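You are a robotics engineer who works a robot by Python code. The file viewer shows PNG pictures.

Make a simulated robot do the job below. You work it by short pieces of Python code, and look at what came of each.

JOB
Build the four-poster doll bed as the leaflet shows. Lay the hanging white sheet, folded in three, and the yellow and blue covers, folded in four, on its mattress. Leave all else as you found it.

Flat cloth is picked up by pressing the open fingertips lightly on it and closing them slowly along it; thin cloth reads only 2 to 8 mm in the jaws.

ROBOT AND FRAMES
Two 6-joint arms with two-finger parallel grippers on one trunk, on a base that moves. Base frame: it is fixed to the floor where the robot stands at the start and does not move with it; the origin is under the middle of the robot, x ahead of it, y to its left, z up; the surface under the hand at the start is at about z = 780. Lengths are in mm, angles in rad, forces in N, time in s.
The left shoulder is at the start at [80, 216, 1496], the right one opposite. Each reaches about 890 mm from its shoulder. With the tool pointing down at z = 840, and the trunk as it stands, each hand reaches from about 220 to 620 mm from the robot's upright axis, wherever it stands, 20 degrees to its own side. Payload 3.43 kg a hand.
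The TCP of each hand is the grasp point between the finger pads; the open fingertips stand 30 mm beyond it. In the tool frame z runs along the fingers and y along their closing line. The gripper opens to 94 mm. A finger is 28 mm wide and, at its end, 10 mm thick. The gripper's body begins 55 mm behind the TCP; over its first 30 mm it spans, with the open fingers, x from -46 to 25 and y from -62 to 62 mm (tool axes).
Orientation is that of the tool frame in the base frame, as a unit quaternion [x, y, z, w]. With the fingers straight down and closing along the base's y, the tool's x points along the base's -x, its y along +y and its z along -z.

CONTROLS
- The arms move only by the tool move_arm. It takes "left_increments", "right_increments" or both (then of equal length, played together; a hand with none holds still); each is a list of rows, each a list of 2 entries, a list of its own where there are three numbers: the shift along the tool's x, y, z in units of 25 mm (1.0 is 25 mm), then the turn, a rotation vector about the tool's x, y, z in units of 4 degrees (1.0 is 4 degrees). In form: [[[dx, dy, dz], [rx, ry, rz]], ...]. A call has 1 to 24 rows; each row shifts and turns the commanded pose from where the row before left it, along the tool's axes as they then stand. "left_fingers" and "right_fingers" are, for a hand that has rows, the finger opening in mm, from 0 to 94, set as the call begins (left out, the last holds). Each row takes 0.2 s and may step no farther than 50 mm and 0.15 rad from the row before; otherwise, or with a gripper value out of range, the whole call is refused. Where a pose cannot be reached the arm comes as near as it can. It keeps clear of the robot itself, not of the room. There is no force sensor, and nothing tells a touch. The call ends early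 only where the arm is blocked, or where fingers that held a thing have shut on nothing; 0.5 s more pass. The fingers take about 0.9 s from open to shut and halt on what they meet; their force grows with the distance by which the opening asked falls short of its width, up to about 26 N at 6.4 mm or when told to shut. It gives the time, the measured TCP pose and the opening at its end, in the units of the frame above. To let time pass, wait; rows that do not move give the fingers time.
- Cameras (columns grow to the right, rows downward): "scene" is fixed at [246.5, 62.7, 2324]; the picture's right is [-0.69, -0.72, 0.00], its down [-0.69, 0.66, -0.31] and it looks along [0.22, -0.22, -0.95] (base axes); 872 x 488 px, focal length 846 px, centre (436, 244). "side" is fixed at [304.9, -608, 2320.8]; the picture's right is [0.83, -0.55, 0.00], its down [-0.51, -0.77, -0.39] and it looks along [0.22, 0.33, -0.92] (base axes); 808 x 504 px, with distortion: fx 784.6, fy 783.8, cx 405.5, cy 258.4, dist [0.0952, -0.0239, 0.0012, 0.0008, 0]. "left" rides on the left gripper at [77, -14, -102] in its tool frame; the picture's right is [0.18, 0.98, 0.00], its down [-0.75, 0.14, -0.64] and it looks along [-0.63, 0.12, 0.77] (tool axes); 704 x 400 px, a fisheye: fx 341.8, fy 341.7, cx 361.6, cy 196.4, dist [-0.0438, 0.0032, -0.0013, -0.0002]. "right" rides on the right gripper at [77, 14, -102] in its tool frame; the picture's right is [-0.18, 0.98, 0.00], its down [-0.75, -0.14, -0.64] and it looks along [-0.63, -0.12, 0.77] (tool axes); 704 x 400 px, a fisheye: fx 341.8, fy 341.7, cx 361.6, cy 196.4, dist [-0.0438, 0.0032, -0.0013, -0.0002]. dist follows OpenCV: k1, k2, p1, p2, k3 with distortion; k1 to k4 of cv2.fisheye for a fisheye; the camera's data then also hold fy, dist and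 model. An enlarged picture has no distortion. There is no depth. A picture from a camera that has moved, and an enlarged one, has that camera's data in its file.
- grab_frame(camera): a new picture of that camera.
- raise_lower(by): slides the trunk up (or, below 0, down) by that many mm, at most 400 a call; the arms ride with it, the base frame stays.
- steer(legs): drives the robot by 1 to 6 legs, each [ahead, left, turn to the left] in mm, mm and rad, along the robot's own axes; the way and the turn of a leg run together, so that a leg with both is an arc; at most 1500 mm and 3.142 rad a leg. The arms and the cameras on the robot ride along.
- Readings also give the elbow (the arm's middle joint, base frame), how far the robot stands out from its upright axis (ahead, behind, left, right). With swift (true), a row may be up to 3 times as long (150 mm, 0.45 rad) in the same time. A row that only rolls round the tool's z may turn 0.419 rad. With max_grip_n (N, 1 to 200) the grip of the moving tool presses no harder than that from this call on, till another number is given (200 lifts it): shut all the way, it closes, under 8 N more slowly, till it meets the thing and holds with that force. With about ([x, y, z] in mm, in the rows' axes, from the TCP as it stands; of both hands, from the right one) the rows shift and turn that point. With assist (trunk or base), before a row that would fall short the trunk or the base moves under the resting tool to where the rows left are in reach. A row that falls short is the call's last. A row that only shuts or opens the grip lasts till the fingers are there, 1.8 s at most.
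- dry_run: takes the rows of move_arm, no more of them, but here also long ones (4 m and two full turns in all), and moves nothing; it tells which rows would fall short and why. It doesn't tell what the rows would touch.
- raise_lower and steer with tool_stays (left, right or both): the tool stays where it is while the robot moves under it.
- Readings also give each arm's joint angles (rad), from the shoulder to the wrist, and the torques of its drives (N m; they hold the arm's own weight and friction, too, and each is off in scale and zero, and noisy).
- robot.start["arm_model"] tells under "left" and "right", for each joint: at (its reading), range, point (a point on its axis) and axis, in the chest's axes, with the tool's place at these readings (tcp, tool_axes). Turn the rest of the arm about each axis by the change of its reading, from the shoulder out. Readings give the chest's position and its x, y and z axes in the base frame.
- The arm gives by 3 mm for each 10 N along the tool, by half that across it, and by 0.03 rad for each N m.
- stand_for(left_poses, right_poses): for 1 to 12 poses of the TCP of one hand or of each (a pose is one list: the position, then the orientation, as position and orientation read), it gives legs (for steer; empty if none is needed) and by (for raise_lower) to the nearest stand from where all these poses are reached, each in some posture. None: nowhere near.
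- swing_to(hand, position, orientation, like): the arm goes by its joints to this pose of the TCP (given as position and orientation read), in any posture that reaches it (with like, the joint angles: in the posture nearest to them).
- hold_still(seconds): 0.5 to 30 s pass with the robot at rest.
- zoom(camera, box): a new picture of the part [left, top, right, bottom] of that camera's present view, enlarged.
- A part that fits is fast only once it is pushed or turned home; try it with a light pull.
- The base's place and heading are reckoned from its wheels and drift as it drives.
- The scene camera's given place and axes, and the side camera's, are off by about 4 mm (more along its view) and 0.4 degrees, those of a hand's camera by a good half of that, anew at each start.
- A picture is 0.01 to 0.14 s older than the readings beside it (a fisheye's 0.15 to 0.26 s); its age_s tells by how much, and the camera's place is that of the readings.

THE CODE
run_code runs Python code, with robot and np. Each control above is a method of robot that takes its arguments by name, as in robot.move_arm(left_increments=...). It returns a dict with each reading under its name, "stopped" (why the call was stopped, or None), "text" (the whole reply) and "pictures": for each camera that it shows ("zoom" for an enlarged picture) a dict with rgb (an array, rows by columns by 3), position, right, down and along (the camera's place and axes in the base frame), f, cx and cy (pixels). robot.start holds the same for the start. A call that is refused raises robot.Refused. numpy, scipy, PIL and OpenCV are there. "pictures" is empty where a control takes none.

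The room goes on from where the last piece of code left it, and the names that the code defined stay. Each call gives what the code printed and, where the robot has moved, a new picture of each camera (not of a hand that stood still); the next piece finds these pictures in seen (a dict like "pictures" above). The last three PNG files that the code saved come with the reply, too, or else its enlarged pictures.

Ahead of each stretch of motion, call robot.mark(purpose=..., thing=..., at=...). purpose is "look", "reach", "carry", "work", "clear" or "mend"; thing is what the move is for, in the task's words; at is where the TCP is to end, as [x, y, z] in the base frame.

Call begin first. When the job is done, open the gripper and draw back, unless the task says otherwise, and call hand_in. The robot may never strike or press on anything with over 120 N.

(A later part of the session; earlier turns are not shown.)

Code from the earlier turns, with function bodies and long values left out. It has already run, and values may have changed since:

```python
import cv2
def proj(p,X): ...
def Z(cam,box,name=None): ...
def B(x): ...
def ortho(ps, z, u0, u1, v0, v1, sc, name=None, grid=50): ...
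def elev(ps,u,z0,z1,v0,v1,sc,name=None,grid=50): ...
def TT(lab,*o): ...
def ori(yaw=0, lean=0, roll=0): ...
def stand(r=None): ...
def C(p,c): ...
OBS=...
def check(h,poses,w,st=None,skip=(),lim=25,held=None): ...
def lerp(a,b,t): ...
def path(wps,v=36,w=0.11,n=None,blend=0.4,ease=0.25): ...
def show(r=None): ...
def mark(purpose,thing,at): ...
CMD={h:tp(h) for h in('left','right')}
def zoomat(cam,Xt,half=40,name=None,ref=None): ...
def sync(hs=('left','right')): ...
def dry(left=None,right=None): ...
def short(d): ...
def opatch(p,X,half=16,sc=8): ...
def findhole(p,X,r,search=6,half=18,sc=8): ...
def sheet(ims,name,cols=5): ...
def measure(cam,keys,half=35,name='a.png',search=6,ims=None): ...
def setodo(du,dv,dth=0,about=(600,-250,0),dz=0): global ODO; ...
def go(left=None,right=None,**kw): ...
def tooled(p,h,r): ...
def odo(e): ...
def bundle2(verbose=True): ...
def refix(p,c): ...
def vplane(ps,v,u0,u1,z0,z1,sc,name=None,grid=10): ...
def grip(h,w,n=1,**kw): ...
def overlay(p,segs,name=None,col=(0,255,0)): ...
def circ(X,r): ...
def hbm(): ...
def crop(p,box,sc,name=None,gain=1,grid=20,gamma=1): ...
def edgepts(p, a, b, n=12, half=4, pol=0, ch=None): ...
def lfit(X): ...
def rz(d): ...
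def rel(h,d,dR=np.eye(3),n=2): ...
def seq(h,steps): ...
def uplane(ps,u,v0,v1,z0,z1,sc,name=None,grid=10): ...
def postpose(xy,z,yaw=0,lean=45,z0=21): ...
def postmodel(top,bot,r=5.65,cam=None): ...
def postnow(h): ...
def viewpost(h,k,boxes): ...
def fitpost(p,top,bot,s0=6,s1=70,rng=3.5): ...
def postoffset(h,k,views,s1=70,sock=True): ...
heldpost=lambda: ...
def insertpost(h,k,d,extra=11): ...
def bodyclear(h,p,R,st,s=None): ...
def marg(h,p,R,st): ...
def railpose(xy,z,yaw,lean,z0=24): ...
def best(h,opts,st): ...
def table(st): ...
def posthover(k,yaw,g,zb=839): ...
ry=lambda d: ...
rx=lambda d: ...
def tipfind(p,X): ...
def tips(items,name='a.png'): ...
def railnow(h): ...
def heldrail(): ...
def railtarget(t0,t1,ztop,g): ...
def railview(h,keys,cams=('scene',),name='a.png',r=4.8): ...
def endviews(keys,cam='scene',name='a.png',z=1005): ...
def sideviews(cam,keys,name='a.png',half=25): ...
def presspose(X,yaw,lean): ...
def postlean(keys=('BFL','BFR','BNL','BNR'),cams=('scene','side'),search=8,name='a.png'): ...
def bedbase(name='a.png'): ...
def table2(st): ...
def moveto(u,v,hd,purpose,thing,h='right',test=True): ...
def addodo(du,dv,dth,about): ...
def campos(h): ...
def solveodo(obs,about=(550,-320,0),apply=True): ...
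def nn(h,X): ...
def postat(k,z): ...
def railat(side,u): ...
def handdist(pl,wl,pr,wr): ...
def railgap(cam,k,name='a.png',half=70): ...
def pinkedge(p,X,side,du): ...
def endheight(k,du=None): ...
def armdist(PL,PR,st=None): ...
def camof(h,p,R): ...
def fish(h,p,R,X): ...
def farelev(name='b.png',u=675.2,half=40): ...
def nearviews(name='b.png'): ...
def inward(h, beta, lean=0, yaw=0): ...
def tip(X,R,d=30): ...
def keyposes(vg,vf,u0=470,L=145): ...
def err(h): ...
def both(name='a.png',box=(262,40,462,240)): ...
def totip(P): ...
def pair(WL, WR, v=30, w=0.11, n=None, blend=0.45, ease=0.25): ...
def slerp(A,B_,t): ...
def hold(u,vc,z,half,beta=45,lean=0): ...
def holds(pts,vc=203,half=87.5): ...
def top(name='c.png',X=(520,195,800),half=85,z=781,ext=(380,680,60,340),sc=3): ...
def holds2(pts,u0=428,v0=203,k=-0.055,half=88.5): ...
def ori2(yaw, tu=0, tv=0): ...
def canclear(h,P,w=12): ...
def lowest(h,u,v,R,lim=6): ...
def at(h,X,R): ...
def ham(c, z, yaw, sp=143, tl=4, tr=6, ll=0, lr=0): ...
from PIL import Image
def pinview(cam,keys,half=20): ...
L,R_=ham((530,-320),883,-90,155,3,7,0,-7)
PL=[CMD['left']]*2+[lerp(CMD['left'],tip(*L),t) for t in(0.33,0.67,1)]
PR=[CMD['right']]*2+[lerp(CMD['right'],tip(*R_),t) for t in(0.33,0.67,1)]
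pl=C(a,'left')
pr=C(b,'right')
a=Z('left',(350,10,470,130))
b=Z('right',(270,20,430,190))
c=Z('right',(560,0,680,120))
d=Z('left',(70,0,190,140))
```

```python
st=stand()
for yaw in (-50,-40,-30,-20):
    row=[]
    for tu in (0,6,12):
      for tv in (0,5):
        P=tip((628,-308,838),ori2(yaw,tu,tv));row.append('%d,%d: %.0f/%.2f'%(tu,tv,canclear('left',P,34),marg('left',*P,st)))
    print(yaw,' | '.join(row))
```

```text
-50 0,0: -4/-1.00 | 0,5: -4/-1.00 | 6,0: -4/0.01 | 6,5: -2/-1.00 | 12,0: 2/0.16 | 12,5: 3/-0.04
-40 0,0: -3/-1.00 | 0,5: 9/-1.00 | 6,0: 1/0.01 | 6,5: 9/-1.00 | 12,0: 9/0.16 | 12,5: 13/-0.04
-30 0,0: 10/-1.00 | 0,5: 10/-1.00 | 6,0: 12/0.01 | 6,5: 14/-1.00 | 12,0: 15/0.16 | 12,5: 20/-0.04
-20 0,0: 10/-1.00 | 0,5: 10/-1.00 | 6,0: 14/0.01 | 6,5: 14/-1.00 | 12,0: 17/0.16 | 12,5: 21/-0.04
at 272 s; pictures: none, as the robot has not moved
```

```python
Rs=ori2(-28,15,0)
WL=[((603,-318,895),ori2(-75,2,0)),((596,-314,896),ori2(-45,8,0)),((592,-311,872),ori2(-28,14,0)),((606,-311,851),Rs),((628,-311,840),Rs)]
r0=totip(CMD['right'])
WR=[(r0[0]+[0,0,40],r0[1]),((452,-320,985),r0[1]),((445,-322,1035),ori2(-75,8,0)),((430,-324,1045),ori2(-65,12,0)),((420,-325,1050),ori2(-60,14,0))]
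PL,PR=pair(WL,WR,v=22,w=0.1)
print(len(PL),short(dry(PL,PR)),armdist(PL,PR),[round(canclear('left',p,34)) for p in PL],[round(canclear('right',p,34)) for p in PR])
check('left',PL,30);check('right',PR,40)
print([np.round(totip(a)[0]) for a in PL])
```

```text
19 left hand would fall short: row 10 (row 10: the arm would meet the other arm; short by 2.0 mm and 0.087 rad; another posture of the arm reaches the last pose; with assist the robot looks for a place from which the rows are in reach)
right hand would fall short: row 9 (row 9: the arm would meet the other arm; short by 5.0 mm and  [74, 71, 66, 57, 41, 30, 20, 7, -3, -11, -16, -14, -11, -5, 10, 23, 33, 41, 45] [12, 14, 16, 19, 20, 19, 18, 17, 16, 14, 13, 10, 8, 9, 9, 9, 12, 15, 17] [8, 9, 10, 11, 13, 14, 18, 31, 34, 35, 37, 39, 42, 43, 43, 42, 41, 42, 42]
left rows 19 joint margin 0.15 {'cam/railL': (8.0, 12), 'body/purF': (14.2, 0), 'body/railR': (24.9, 3), 'body/railL': (8.9, 15), 'finger/bed': (3.0, 18)}
right rows 19 joint margin 0.22 {'body/railR': (12.4, 0), 'cam/railL': (23.6, 0), 'body/purN': (8.4, 0), 'wrist/purN': (22.2, 0)}
[array([ 607., -320.,  884.]), array([ 606., -319.,  886.]), array([ 605., -319.,  889.]), array([ 604., -319.,  892.]), array([ 603., -318.,  894.]), array([ 602., -317.,  895.]), array([ 600., -316.,  895.]), array([ 599., -316.,  896.]), array([ 598., -315.,  896.]), array([ 597., -315.,  895.]), array([ 596., -314.,  894.]), array([ 595., -313.,  890.]), array([ 594., -312.,  882.]), array([ 594., -311.,  873.]), array([ 598., -311.,  862.]), array([ 604., -311.,  855.]), array([ 614., -311.,  847.]), array([ 623., -311.,  843.]), array([ 628., -311.,  840.])]
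at 272 s; pictures: scene, side
```

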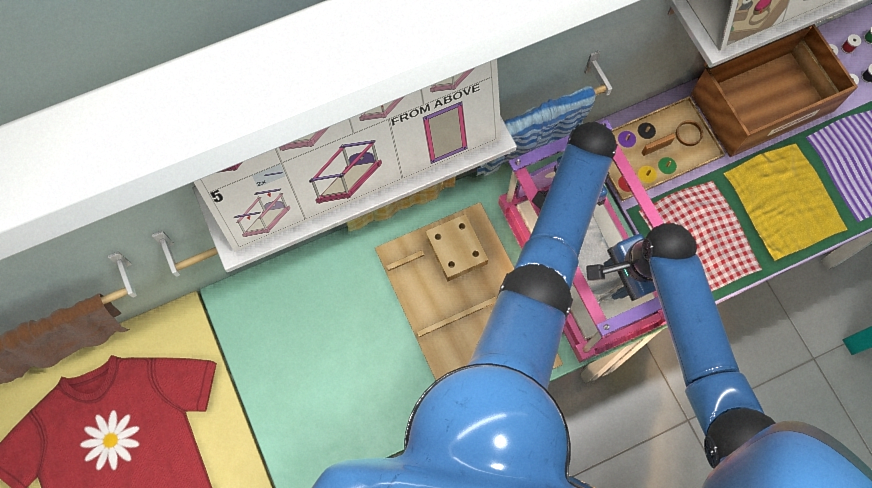

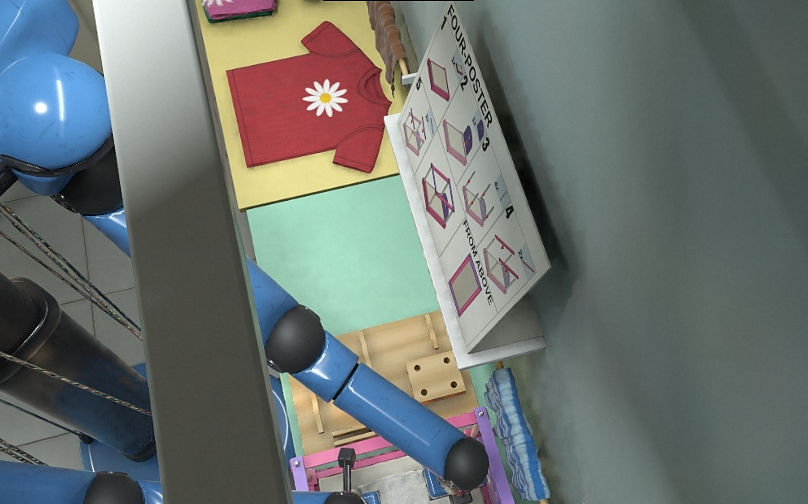

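```python
def tpath(h,W,**k):
    return [tip(*p) for p in path([totip(CMD[h])]+W,**k)]
Rs=ori2(-28,15,0)
WL=[((603,-318,895),ori2(-75,2,0)),((597,-315,897),ori2(-45,8,0)),((593,-314,874),ori2(-28,14,0)),((606,-313,851),Rs),((628,-312,840),Rs)]
WR=[(r0[0]+[2,0,50],r0[1]),((452,-320,1000),r0[1]),((430,-330,1045),ori2(-80,8,0)),((300,-400,1052),ori(-50,18))]
PL=tpath('left',WL,v=20,w=0.12);PR=tpath('right',WR,v=36,w=0.12)
for dl in (2,4,6):
    PL2=[CMD['left']]*dl+PL
    print(dl,len(PL2),len(PR),short(dry(PL2,PR)),armdist(PL2,PR))
print([round(canclear('left',p,34)) for p in PL],[round(canclear('right',p,34)) for p in PR])
check('left',PL,30);check('right',PR,40)
```

```text
2 17 13 every row is in reach [73, 61, 37, 15, 7, 13, 32, 58, 86, 116, 134, 145, 149, 152, 157, 162, 164]
4 19 13 every row is in reach [73, 61, 40, 21, 13, 20, 37, 63, 91, 122, 142, 154, 159, 154, 149, 152, 157, 162, 164]
6 21 13 every row is in reach [73, 61, 40, 21, 15, 23, 42, 69, 97, 127, 148, 161, 167, 163, 159, 154, 149, 152, 157, 162, 164]
[12, 15, 18, 20, 19, 18, 16, 16, 13, 11, 12, 11, 13, 15, 17] [10, 13, 21, 36, 39, 38, 40, 40, 45, 46, 52, 58, 62]
left rows 15 joint margin 0.15 {'cam/railL': (10.6, 9), 'body/purF': (14.5, 0), 'body/railR': (24.6, 10), 'body/railL': (11.1, 11), 'finger/bed': (3.0, 14)}
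right rows 13 joint margin 0.13 {'body/railR': (13.4, 0), 'body/purN': (9.9, 0)}
at 272 s; pictures: scene, side
```

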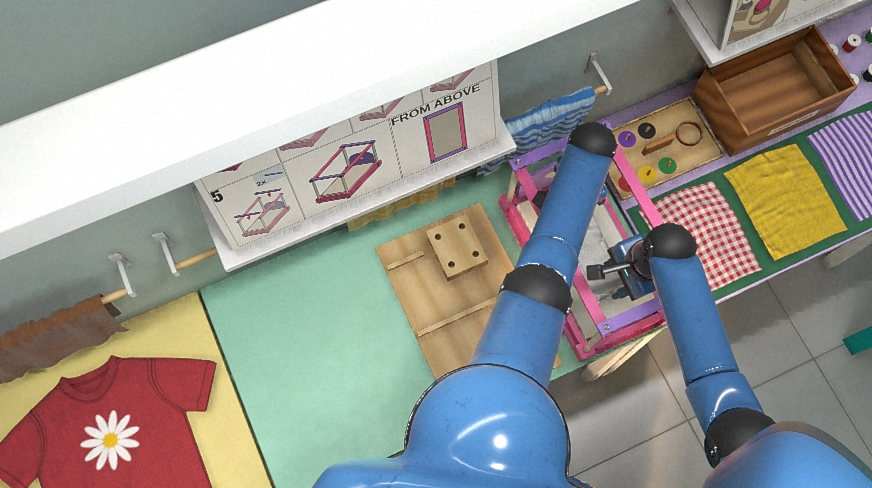

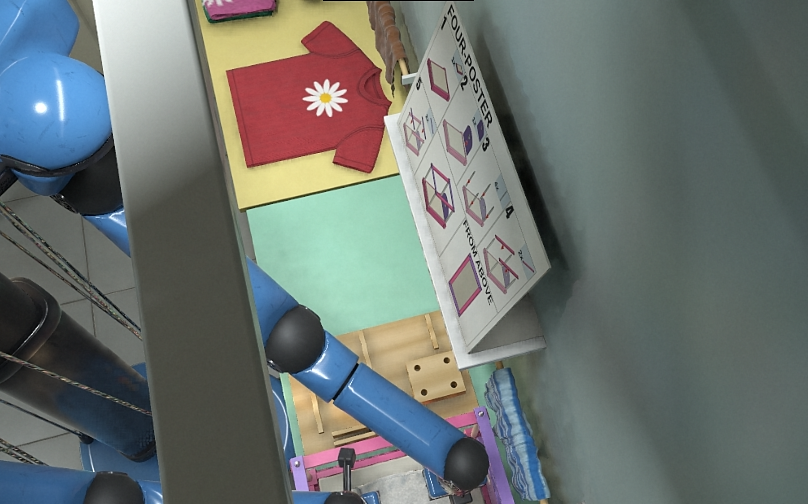

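```python
WR=[(r0[0]+[2,0,45],r0[1]),((446,-326,990),ori2(-90,15,5)),((420,-338,1045),ori2(-80,16,-2)),((300,-400,1052),ori(-50,18))]
PR=tpath('right',WR,v=36,w=0.12);PL2=[CMD['left']]*5+PL
ad=armdist(PL2,PR);cc=[round(canclear('right',p,34)) for p in PR]
print(short(dry(PL2,PR)),ad,cc);check('right',PR,40)
assert min(ad)>=20 and min(cc)>=9
mark('work','white sheet',tip(*WL[-1])[0])
go(PL2,PR,lf=28,rf=32)
```

```text
every row is in reach [73, 61, 45, 38, 40, 47, 63, 85, 108, 133, 149, 159, 163, 159, 154, 149, 152, 157, 162, 164] [10, 13, 17, 27, 28, 28, 35, 38, 45, 47, 53, 59, 62]
right rows 13 joint margin 0.18 {'body/railR': (13.3, 0), 'body/purN': (9.9, 0), 'finger/purN': (23.8, 3)}
left [ 619.82 -311.28  869.4 ] err [-0.41  0.72  0.42] [ 0.15  0.13 -0.03] w 27.9 tq [-0.93, 15.42, -0.29, 6.91, -0.25, 0.26, 0.06]
right [ 293.73 -391.4  1080.3 ] err [-0.31  1.49 -0.23] [ 0.09 -0.19 -0.05] w 31.5 tq [0.82, 10.5, -0.64, 8.07, 0.09, 0.28, 0.21]
t 276.9 stopped None stand [  35.9    -1.39   -0.87 1502.4 ]
at 277 s; pictures: scene, right, left, side
```

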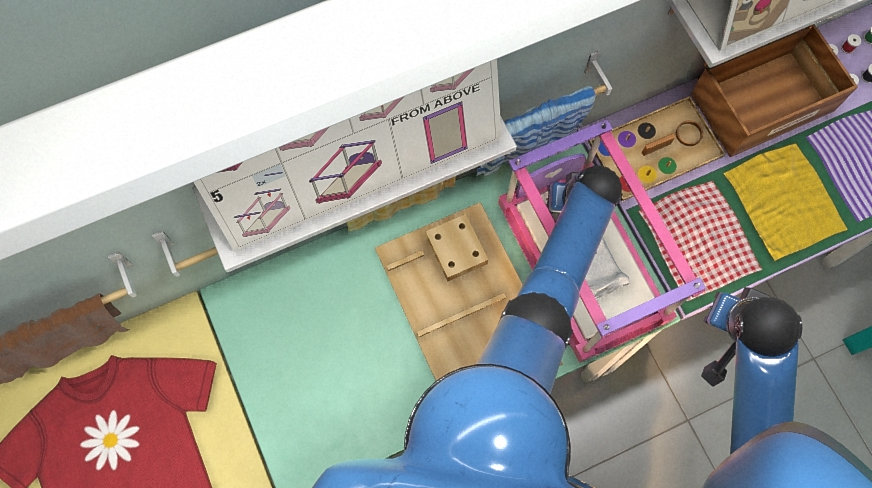

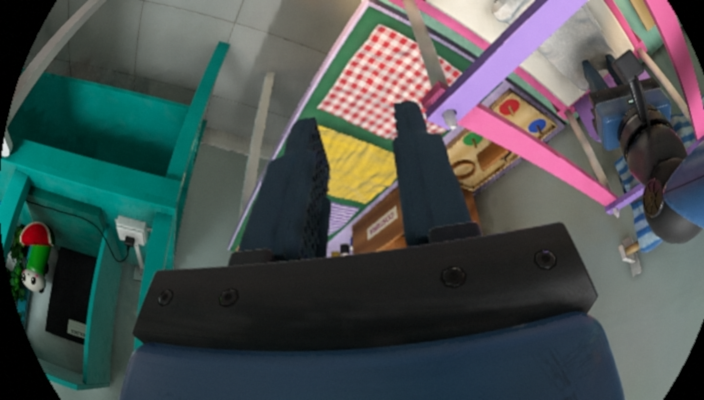

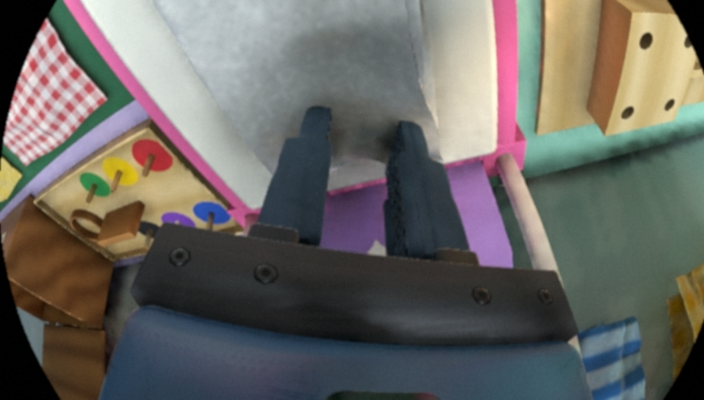

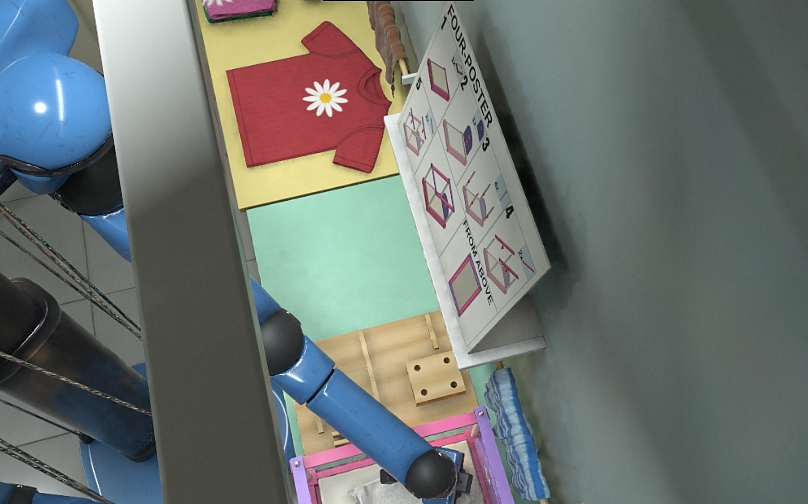

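```python
PL=tpath('left',[((626,-313,875),Rs),((600,-318,955),ori2(-28,12,0))],v=26)
print([round(canclear('left',p,34)) for p in PL]);check('left',PL,28)
mark('clear','white sheet',PL[-1][0])
go(PL)
a=Z('left',(200,0,520,200));pl=C(a,'left')
ps=C(zoomat('scene',(530,-316,838),70),'scene');pd=C(zoomat('side',(530,-316,838),60),'side')
sheet([ortho([p],838,390,670,-410,-230,2.5,None,20) for p in (pl,ps,pd)]+[a['rgb'][:700,:450]],'b.png',4)
```

```text
[11, 11, 12, 18, 34, 35]
left rows 6 joint margin 0.23 {'finger/bed': (14.8, 0), 'body/railL': (10.5, 0), 'cam/railL': (17.1, 1), 'body/railR': (23.9, 2)}
left [ 593.54 -316.72  984.7 ] err [-0.22  1.28  0.36] [-0.09  0.03 -0.07] w 27.7 tq [-0.75, 15.67, -0.14, 8.0, -0.24, 0.36, -0.01]
right [ 293.98 -391.53 1080.2 ] err [-0.06  1.37 -0.33] [ 0.09 -0.19 -0.05] w 31.5 tq [0.8, 10.27, -0.72, 8.35, 0.11, 0.28, 0.2]
t 278.8 stopped None stand [  36.22   -1.7    -0.87 1502.4 ]
at 279 s; pictures: scene, left, side, b.png
```

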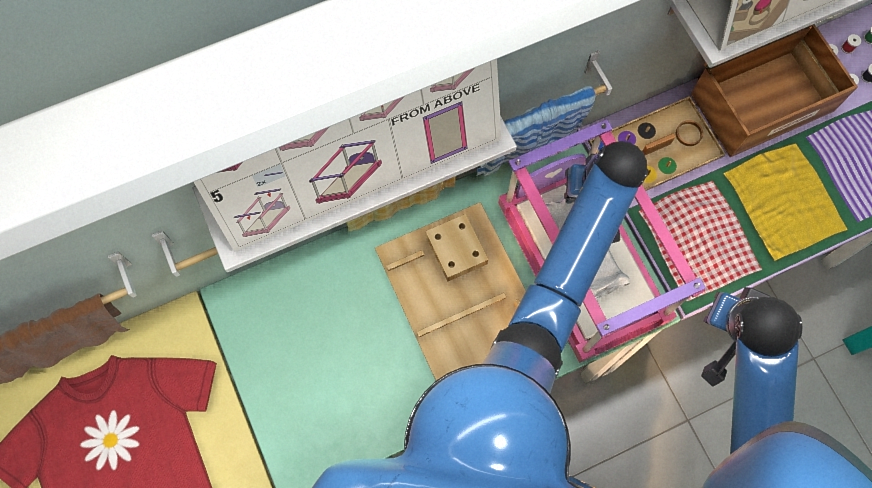

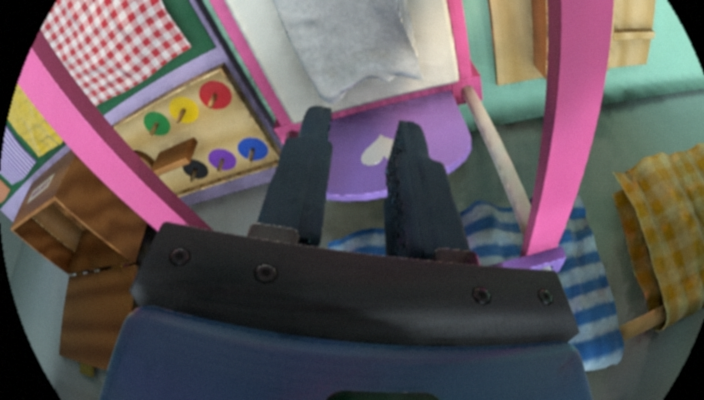

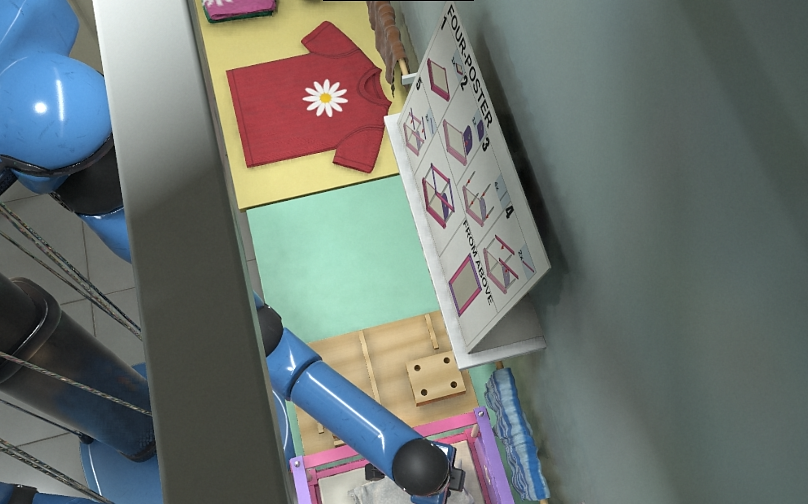

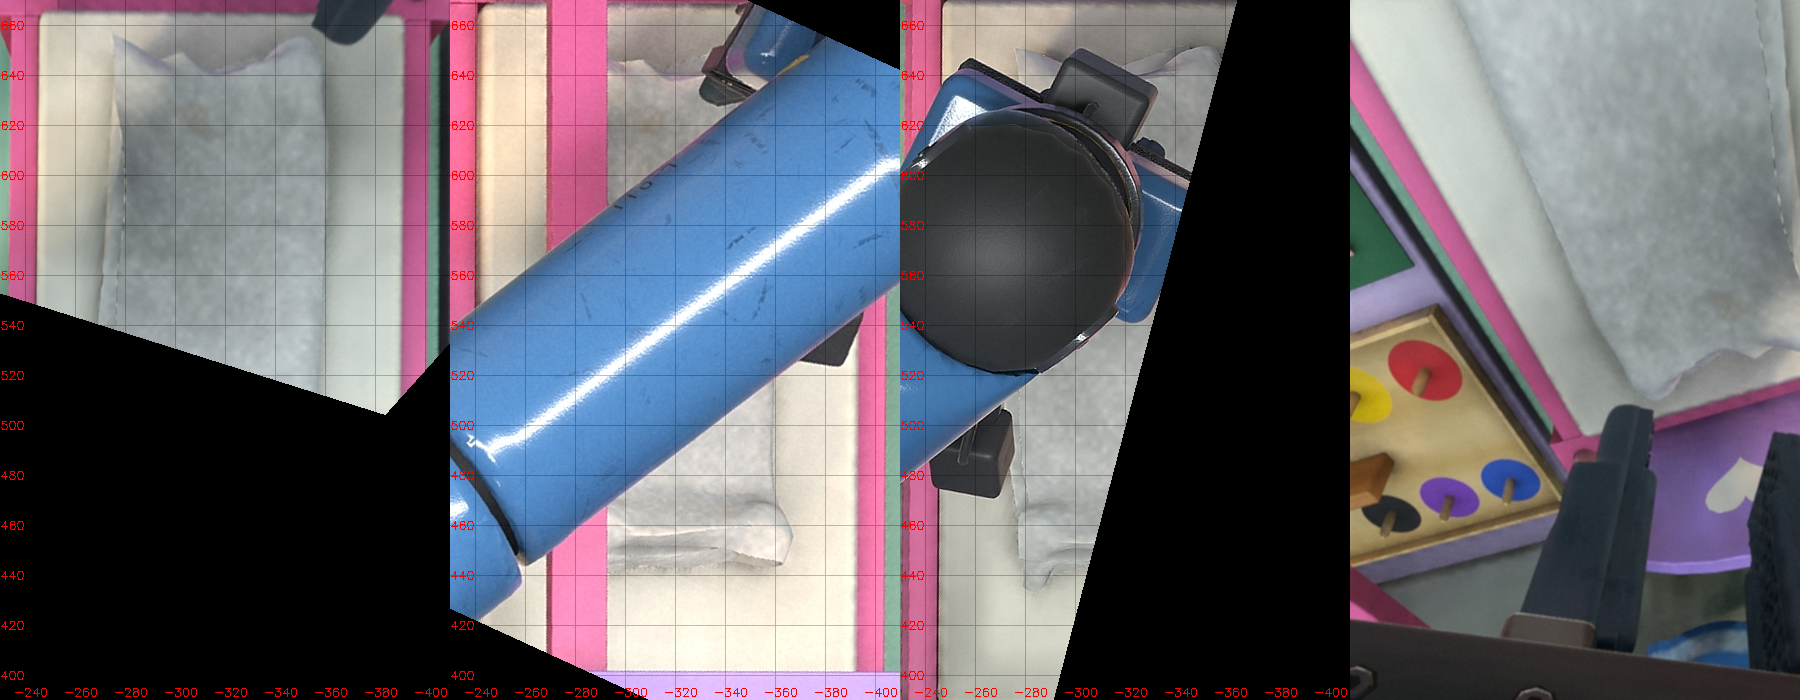

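```python
ps=C(zoomat('scene',(450,-320,845),28),'scene');pd=C(zoomat('side',(450,-300,845),28),'side');pr=C(zoomat('right',(450,-340,845),45),'right')
sheet([ps['rgb'],pd['rgb'][:488],cv2.resize(pr['rgb'],(488,488))],'b.png',2)
st=stand()
for yaw in (-90,-120,-140,-150,-160):
    row=[]
    for tu in (0,-6,6):
      for tv in (0,-6):
        P=tip((452,-322,840),ori2(yaw,tu,tv));row.append('%d,%d: %.0f/%.2f'%(tu,tv,canclear('left',P,34),marg('left',*P,st)))
    print(yaw,' | '.join(row))
```

```text
Traceback (most recent call last):
  File "code209", line 2, in <module>
    sheet([ps['rgb'],pd['rgb'][:488],cv2.resize(pr['rgb'],(488,488))],'b.png',2)
    ~~~~~^^^^^^^^^^^^^^^^^^^^^^^^^^^^^^^^^^^^^^^^^^^^^^^^^^^^^^^^^^^^^^^^^^^^^^^
  File "code26", line 20, in sheet
    Image.fromarray(np.vstack([np.hstack(ims[i:i+cols]) for i in range(0,len(ims),cols)])).save(name)
                    ~~~~~~~~~^^^^^^^^^^^^^^^^^^^^^^^^^^^^^^^^^^^^^^^^^^^^^^^^^^^^^^^^^^^^
ValueError: all the input array dimensions except for the concatenation axis must match exactly, but along dimension 1, the array at index 0 has size 1680 and the array at index 1 has size 1360
at 279 s; pictures: 1256_zoom.png, 1258_zoom.png, 1260_zoom.png
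```

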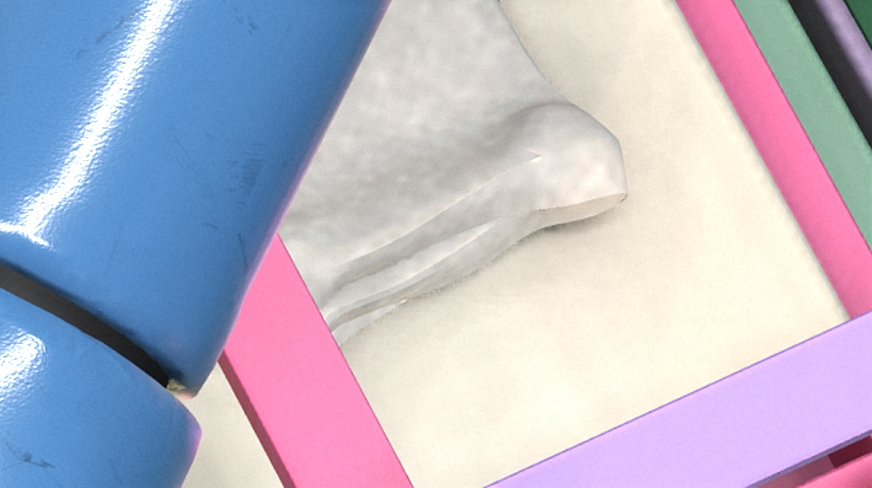

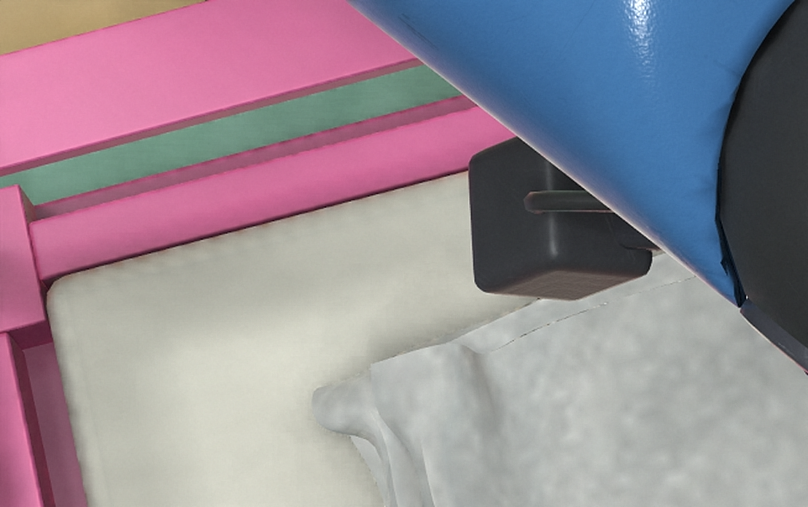

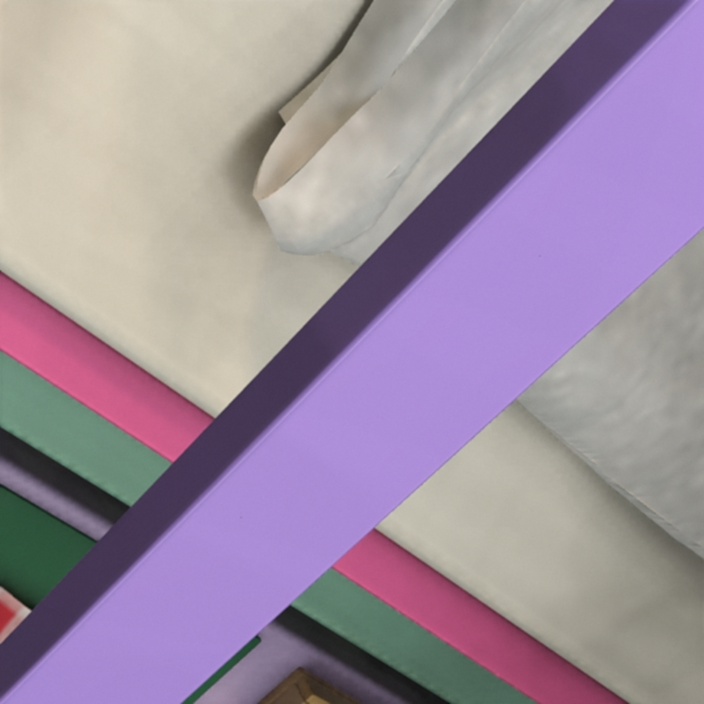

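```python
PL=tpath('left',[((575,-319,1015),ori2(-35,14,0)),((500,-320,1050),ori(-50,22)),((410,-320,1062),ori(-65,38))],v=36,w=0.12)
PR=tpath('right',[((205,-475,1062),ori(-35,38))],n=len(PL))
print(short(dry(PL,PR)),armdist(PL,PR),[round(canclear('left',p,34)) for p in PL]);check('left',PL,28);check('right',PR,32)
mark('clear','white sheet',PL[-1][0])
go(PL,PR,lf=40)
moveto(41,187,0,'reach','yellow cover',h='left',test=True)
```

```text
every row is in reach [156, 161, 166, 176, 189, 189, 190, 188, 186, 185] [35, 40, 47, 55, 62, 68, 72, 57, 52, 52]
left rows 10 joint margin 0.26 {}
right rows 10 joint margin 0.20 {}
left [ 401.73 -302.18 1085.7 ] err [-0.46  1.08  0.06] [ 0.28  0.   -0.17] w 39.7 tq [-0.28, 6.03, -0.13, 8.41, -0.05, 0.8, 0.01]
right [ 189.83 -463.07 1085.7 ] err [-0.04  1.34  0.06] [-0.04  0.22  0.13] w 31.5 tq [0.27, 4.33, -0.75, 8.86, 0.34, 0.63, 0.22]
t 281.3 stopped None stand [  36.     -1.67   -0.87 1502.4 ]
left rows 10 joint margin 0.30 {}
right rows 10 joint margin 0.24 {}
leg [-77.45 178.78   0.  ] 0.8706859717910301 {'left': array([ 506.46,  273.08, 1085.7 ]), 'right': array([ 492.98,    7.37, 1085.7 ])}
at 281 s; pictures: scene, right, left, side
```

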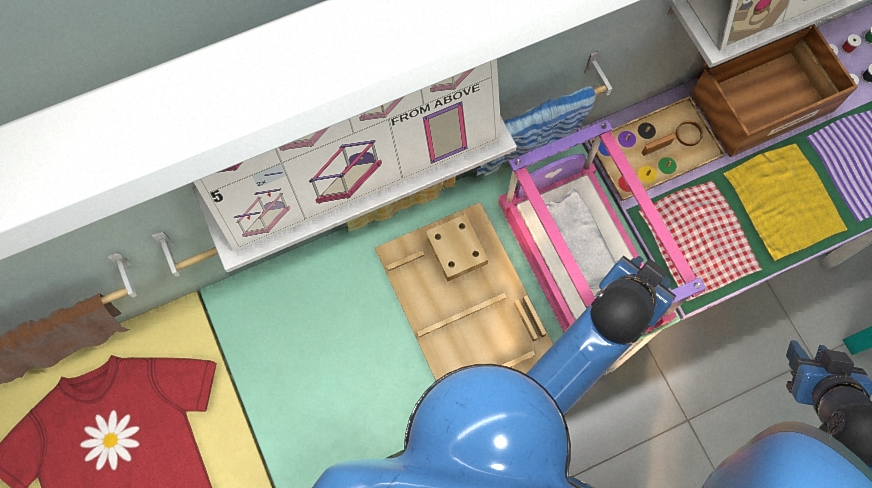

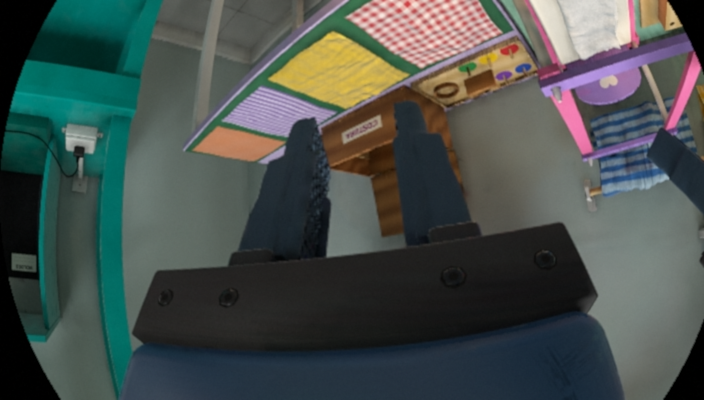

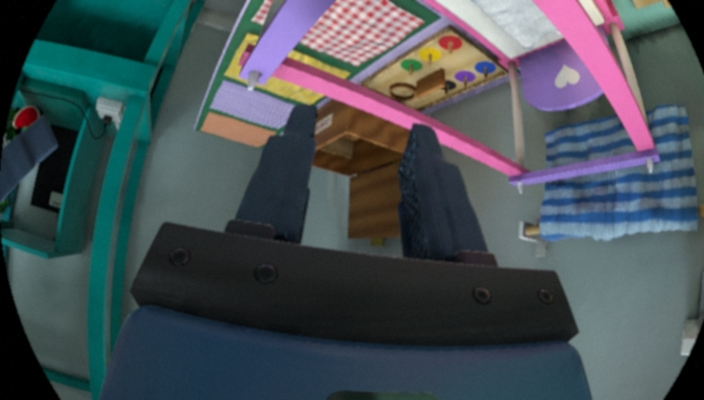

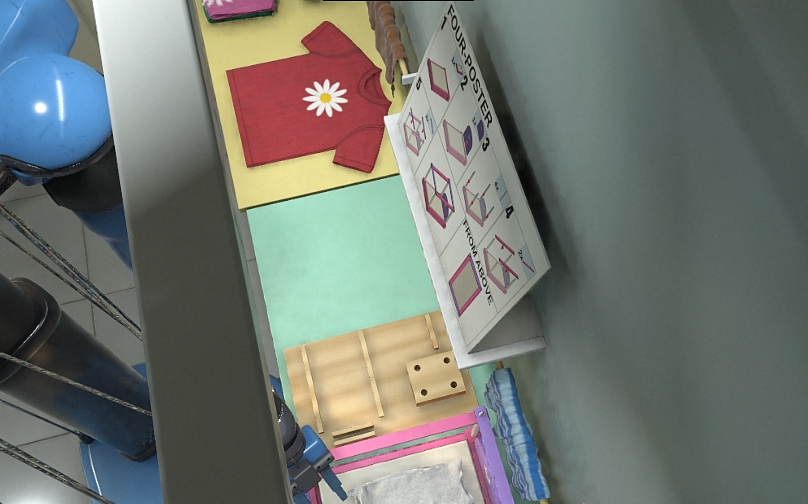

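```python
moveto(41,187,0,'reach','yellow cover',h='left',test=False)
print(stand())
for h in('left','right'):
    p,R=CMD[h];s=stand();check(h,[(p-[0,0,d],R) for d in(0,56,112)],32,st=(s[0],s[1],s[2],1390))
mark('reach','yellow cover',CMD['left'][0]-[0,0,112])
LAST=robot.raise_lower(by=-112);sync();show()
o=measure('right',['BtFL','BtFR','BtNL','BtNR'],half=30,search=14,name='a.png')
```

```text
left rows 10 joint margin 0.30 {}
right rows 10 joint margin 0.24 {}
leg [-77.45 178.78   0.  ] 0.8706859717910301 {'left': array([ 506.46,  273.08, 1085.7 ]), 'right': array([ 492.98,    7.37, 1085.7 ])}
left [ 505.07  277.63 1086.2 ] err [0. 0. 0.] [0. 0. 0.] w 39.7 tq [-1.07, 5.61, -0.08, 8.91, -0.19, 0.79, 0.02]
right [ 496.16   10.51 1085.6 ] err [0. 0. 0.] [0. 0. 0.] w 31.5 tq [1.33, 3.93, -0.74, 8.92, 0.58, 0.72, 0.15]
t 284.2 stopped None stand [  41.08  182.36    0.02 1502.4 ]
(np.float64(41.07834912116588), np.float64(182.3570985345619), np.float64(0.0166583186020048), np.float64(1502.3999999999999))
left rows 3 joint margin 0.16 {}
right rows 3 joint margin 0.07 {}
left [505.03 279.84 974.7 ] err [0. 0. 0.] [0. 0. 0.] w 39.7 tq [-0.7, 5.02, -0.16, 8.53, -0.08, 0.93, 0.01]
right [496.29  12.26 974.7 ] err [0. 0. 0.] [0. 0. 0.] w 31.5 tq [0.75, 3.92, -0.59, 8.48, 0.52, 0.8, 0.15]
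t 286.1 stopped None stand [  40.81  184.91    0.02 1390.7 ]
right BtFL [681.55 -71.69] d [ 4.1  14.13] score 37
right BtFR [ 682.35 -124.51] d [ 4.58 11.24] score 26
right BtNL [622.23 -72.93] d [ 4.25 13.06] score 55
right BtNR [ 623.02 -122.56] d [ 4.95 13.  ] score 54
at 286 s; pictures: scene, right, left, side, a.png
```

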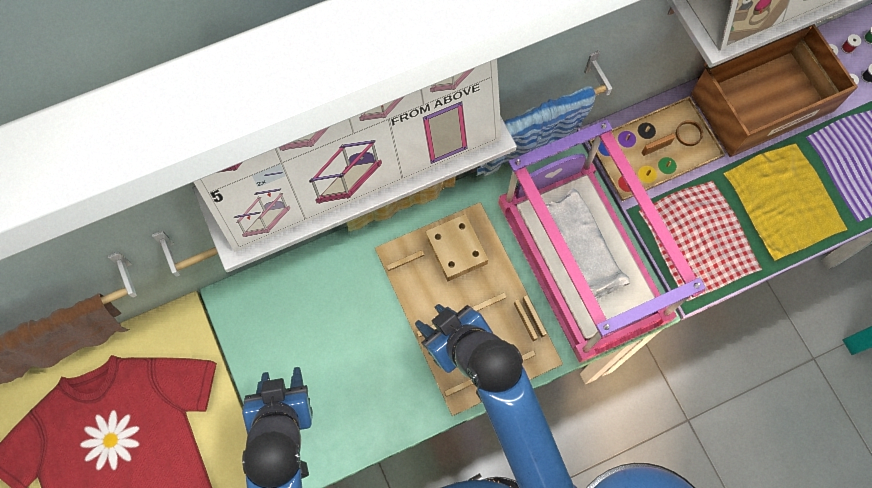

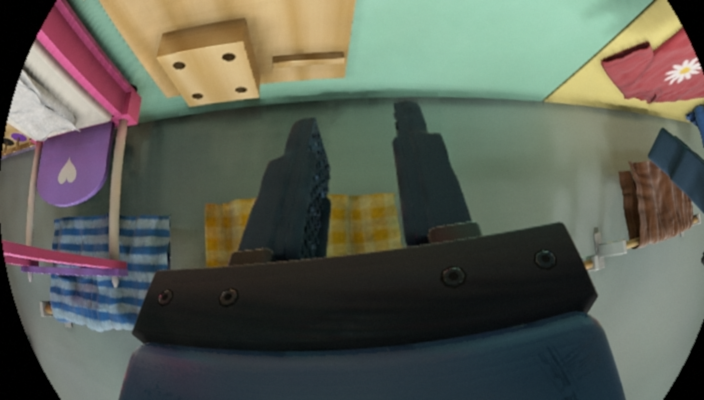

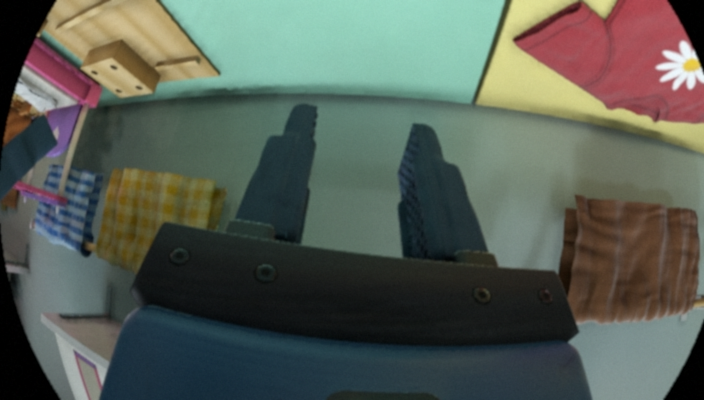

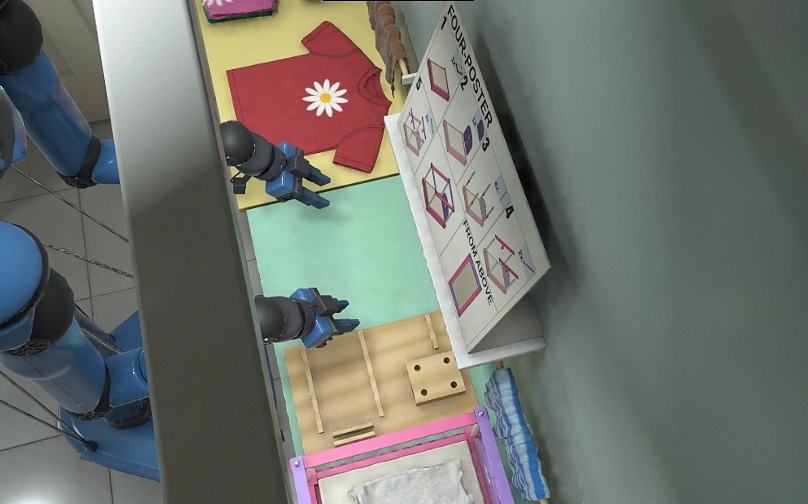

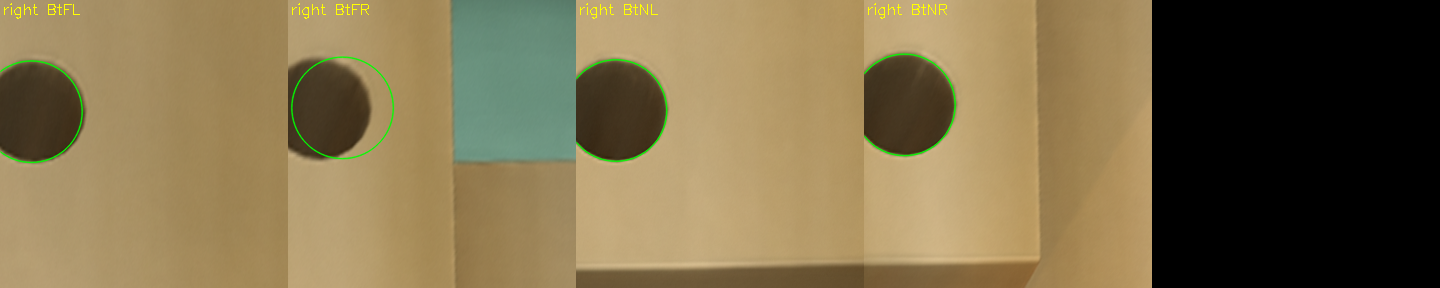

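```python
addodo(-4.5,-13.3,-0.015,(648,-111,0));sync()
ims=[]
o=measure('right',['BtFL','BtFR','BtNL','BtNR'],half=22,search=6,ims=ims)
o=measure('left',['BtFL','BtFR','BtNL','BtNR'],half=14,search=6,ims=ims)
print(stand())
pl=C(zoomat('left',(725,-35,980),75),'left');pr=C(zoomat('right',(725,-35,960),110),'right')
sheet([elev([pl],720,890,1080,-170,100,3,None,20),elev([pr],720,890,1080,-170,100,3,None,20)],'b.png',2)
```

```text
right BtFL [677.59 -85.81] d [0.14 0.  ] score 60
right BtFR [ 677.64 -135.39] d [-0.14  0.36] score 58
right BtNL [618.25 -85.85] d [0.27 0.14] score 74
right BtNR [ 618.28 -135.47] d [0.22 0.1 ] score 66
left BtFL [677.9  -84.47] d [0.45 1.34] score 60
left BtFR [ 677.88 -134.11] d [0.1  1.64] score 55
left BtNL [618.34 -84.42] d [0.36 1.57] score 74
left BtNR [ 618.34 -134.04] d [0.28 1.52] score 66
(np.float64(40.82104920171067), np.float64(180.68863987859038), np.float64(0.001848055920636939), np.float64(1390.6999999999998))
at 286 s; pictures: a.png, b.png
```

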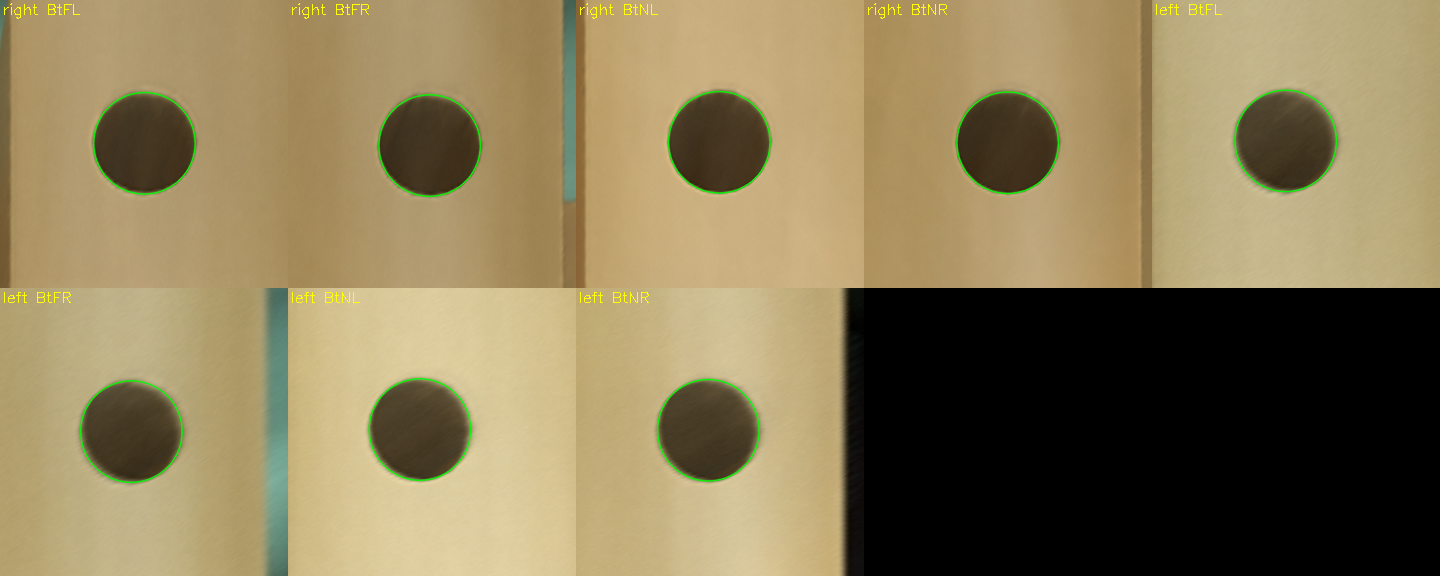

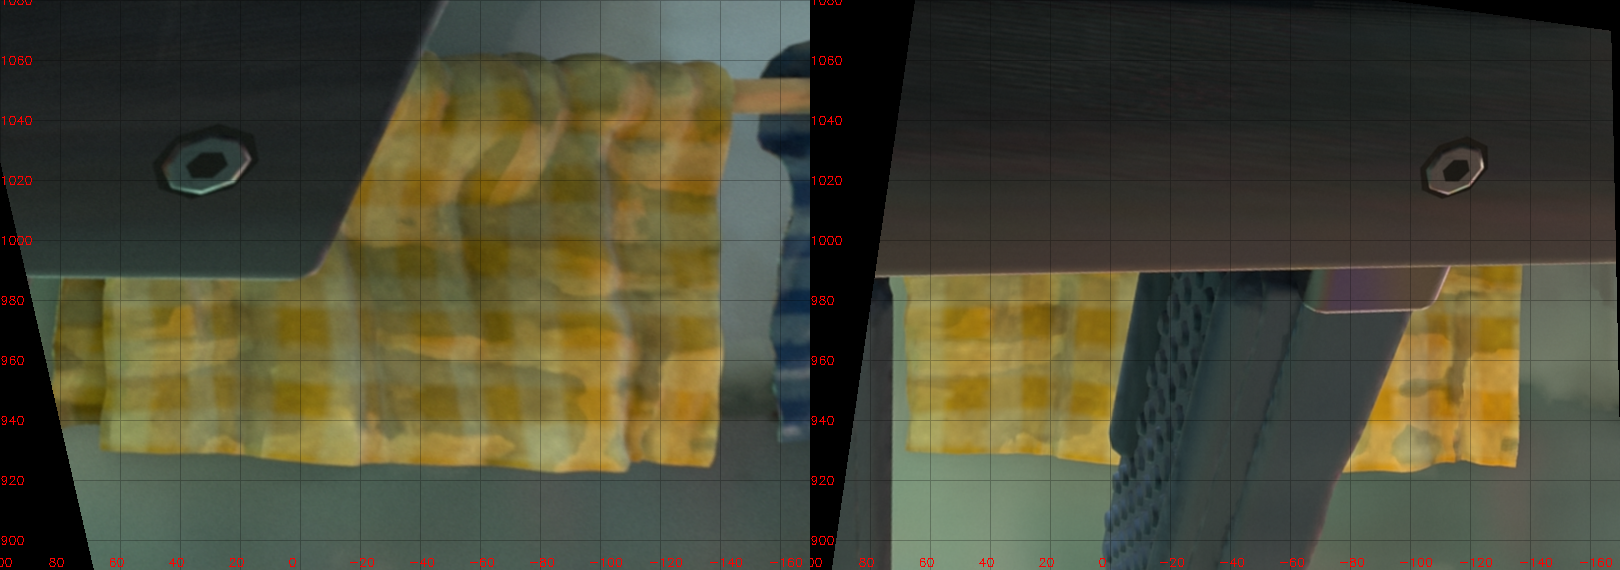

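```python
RL=ori(-50,90);RR=ori(50,90)
OBS['cloths']=np.array([703,745,-395,70,920,1066]) if not isinstance(OBS['cloths'],(list,tuple)) else type(OBS['cloths'])([703,745,-395,70,920,1066])
print(type(OBS['rod']),OBS['rod'],OBS['cloths'])
PL=tpath('left',[((620,200,1005),ori(-38,72)),((722,112,1017),RL)],v=36,w=0.125)
print(len(PL),short(dry(PL)),armdist(PL,[CMD['right']]));check('left',PL,46)
check('left',[tip((730,v,1017),RL) for v in (45,150,267)],8,skip=('cloths',));check('left',[tip((730,v,1017),RL) for v in (45,267,300)],46,skip=('cloths',))
```

```text
<class 'tuple'> ((np.float64(720.2), np.float64(742.2)), (np.float64(-419.0), np.float64(346.0)), (np.float64(1038.0), np.float64(1059.0))) (703, 745, -395, 70, 920, 1066)
12 every row is in reach [185, 184, 182, 181, 180, 179, 178, 175, 169, 168, 169, 171]
Traceback (most recent call last):
  File "code213", line 5, in <module>
    print(len(PL),short(dry(PL)),armdist(PL,[CMD['right']]));check('left',PL,46)
                                                             ~~~~~^^^^^^^^^^^^^^
  File "code18", line 48, in check
    d=(bdist(X,b)-rad).min()
       ~~~~~^^^^^
  File "code18", line 35, in bdist
    b=np.array(b,float);d=np.maximum(b[:,0]-X,X-b[:,1])
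                                     ~^^^^^
IndexError: too many indices for array: array is 1-dimensional, but 2 were indexed
at 286 s; pictures: scene, side
```

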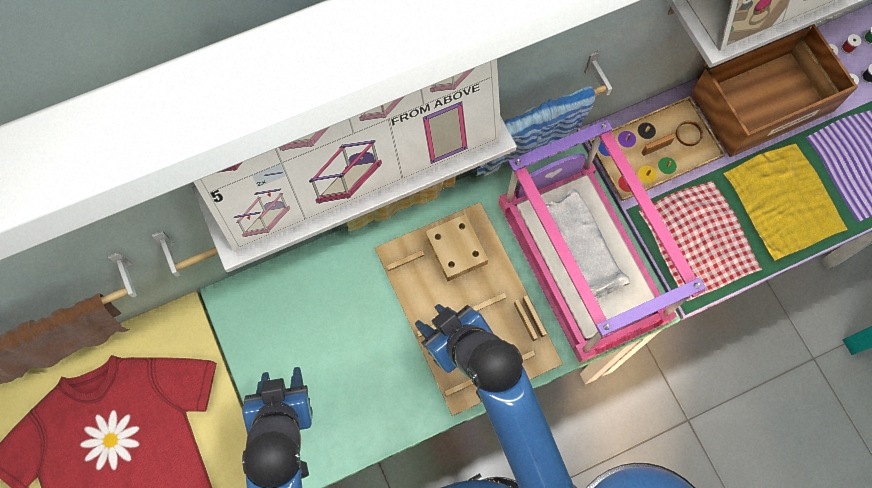

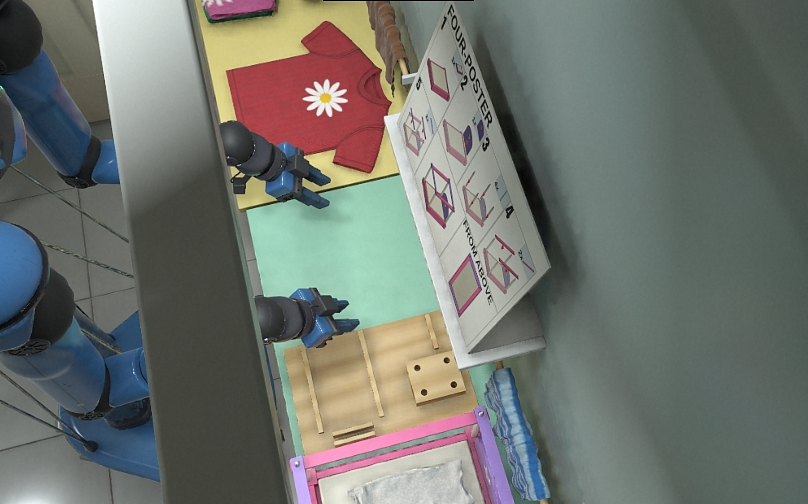

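```python
OBS['cloths']=((703,745),(-395,70),(920,1066))
check('left',PL,46)
check('left',[tip((730,v,1015),RL) for v in (45,150,267)],8,skip=('cloths',));check('left',[tip((730,v,1015),RL) for v in (45,267,300)],46,skip=('cloths',))
```

```text
left rows 12 joint margin 0.30 {'finger/rod': (7.0, 11), 'body/rod': (16.1, 11), 'finger/cloths': (21.7, 11)}
left rows 3 joint margin 0.24 {'finger/rod': (9.0, 0), 'body/rod': (8.1, 1), 'finger/brL': (16.8, 2), 'body/brL': (9.5, 2), 'body/brown': (11.3, 2)}
left rows 3 joint margin 0.24 {'finger/rod': (9.0, 0), 'body/rod': (8.1, 0), 'finger/brL': (7.0, 1), 'body/brL': (9.5, 1), 'body/brown': (-6.8, 2), 'finger/brown': (5.5, 2)}
at 286 s; pictures: none, as the robot has not moved
```

```python
PL=tpath('left',[((620,200,1000),ori(-38,72)),((724,112,1012),RL)],v=36,w=0.125)
mark('reach','yellow cover',tip((730,45,1012),RL)[0])
go(PL,lf=48)
pl=C(zoomat('left',(728,67,1000),110,'a.png'),'left')
im=pl['rgb'].copy()
for u in (710,720,730,740,750):
    for z in (940,1012):
        uv=proj(pl,B((u,67,z)))[0];cv2.circle(im,tuple(int(x) for x in uv),3,(255,0,0),-1);cv2.putText(im,str(u),(int(uv[0])-12,int(uv[1])-6),0,0.35,(255,0,0),1)
Image.fromarray(im).save('a.png')
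```

```text
left [ 704.88  134.68 1011.5 ] err [ 0.17 -0.3  -0.5 ] [0.07 0.23 0.03] w 47.9 tq [-1.04, 14.05, -0.14, 9.55, 0.58, 0.19, 0.05]
right [493.3    1.63 973.9 ] err [-0.35  0.41 -0.8 ] [0. 0. 0.] w 31.5 tq [1.05, 3.98, -0.75, 8.83, 0.51, 0.69, 0.16]
t 288.8 stopped None stand [  41.14  180.69    0.   1390.7 ]
at 289 s; pictures: scene, left, side, a.png
```

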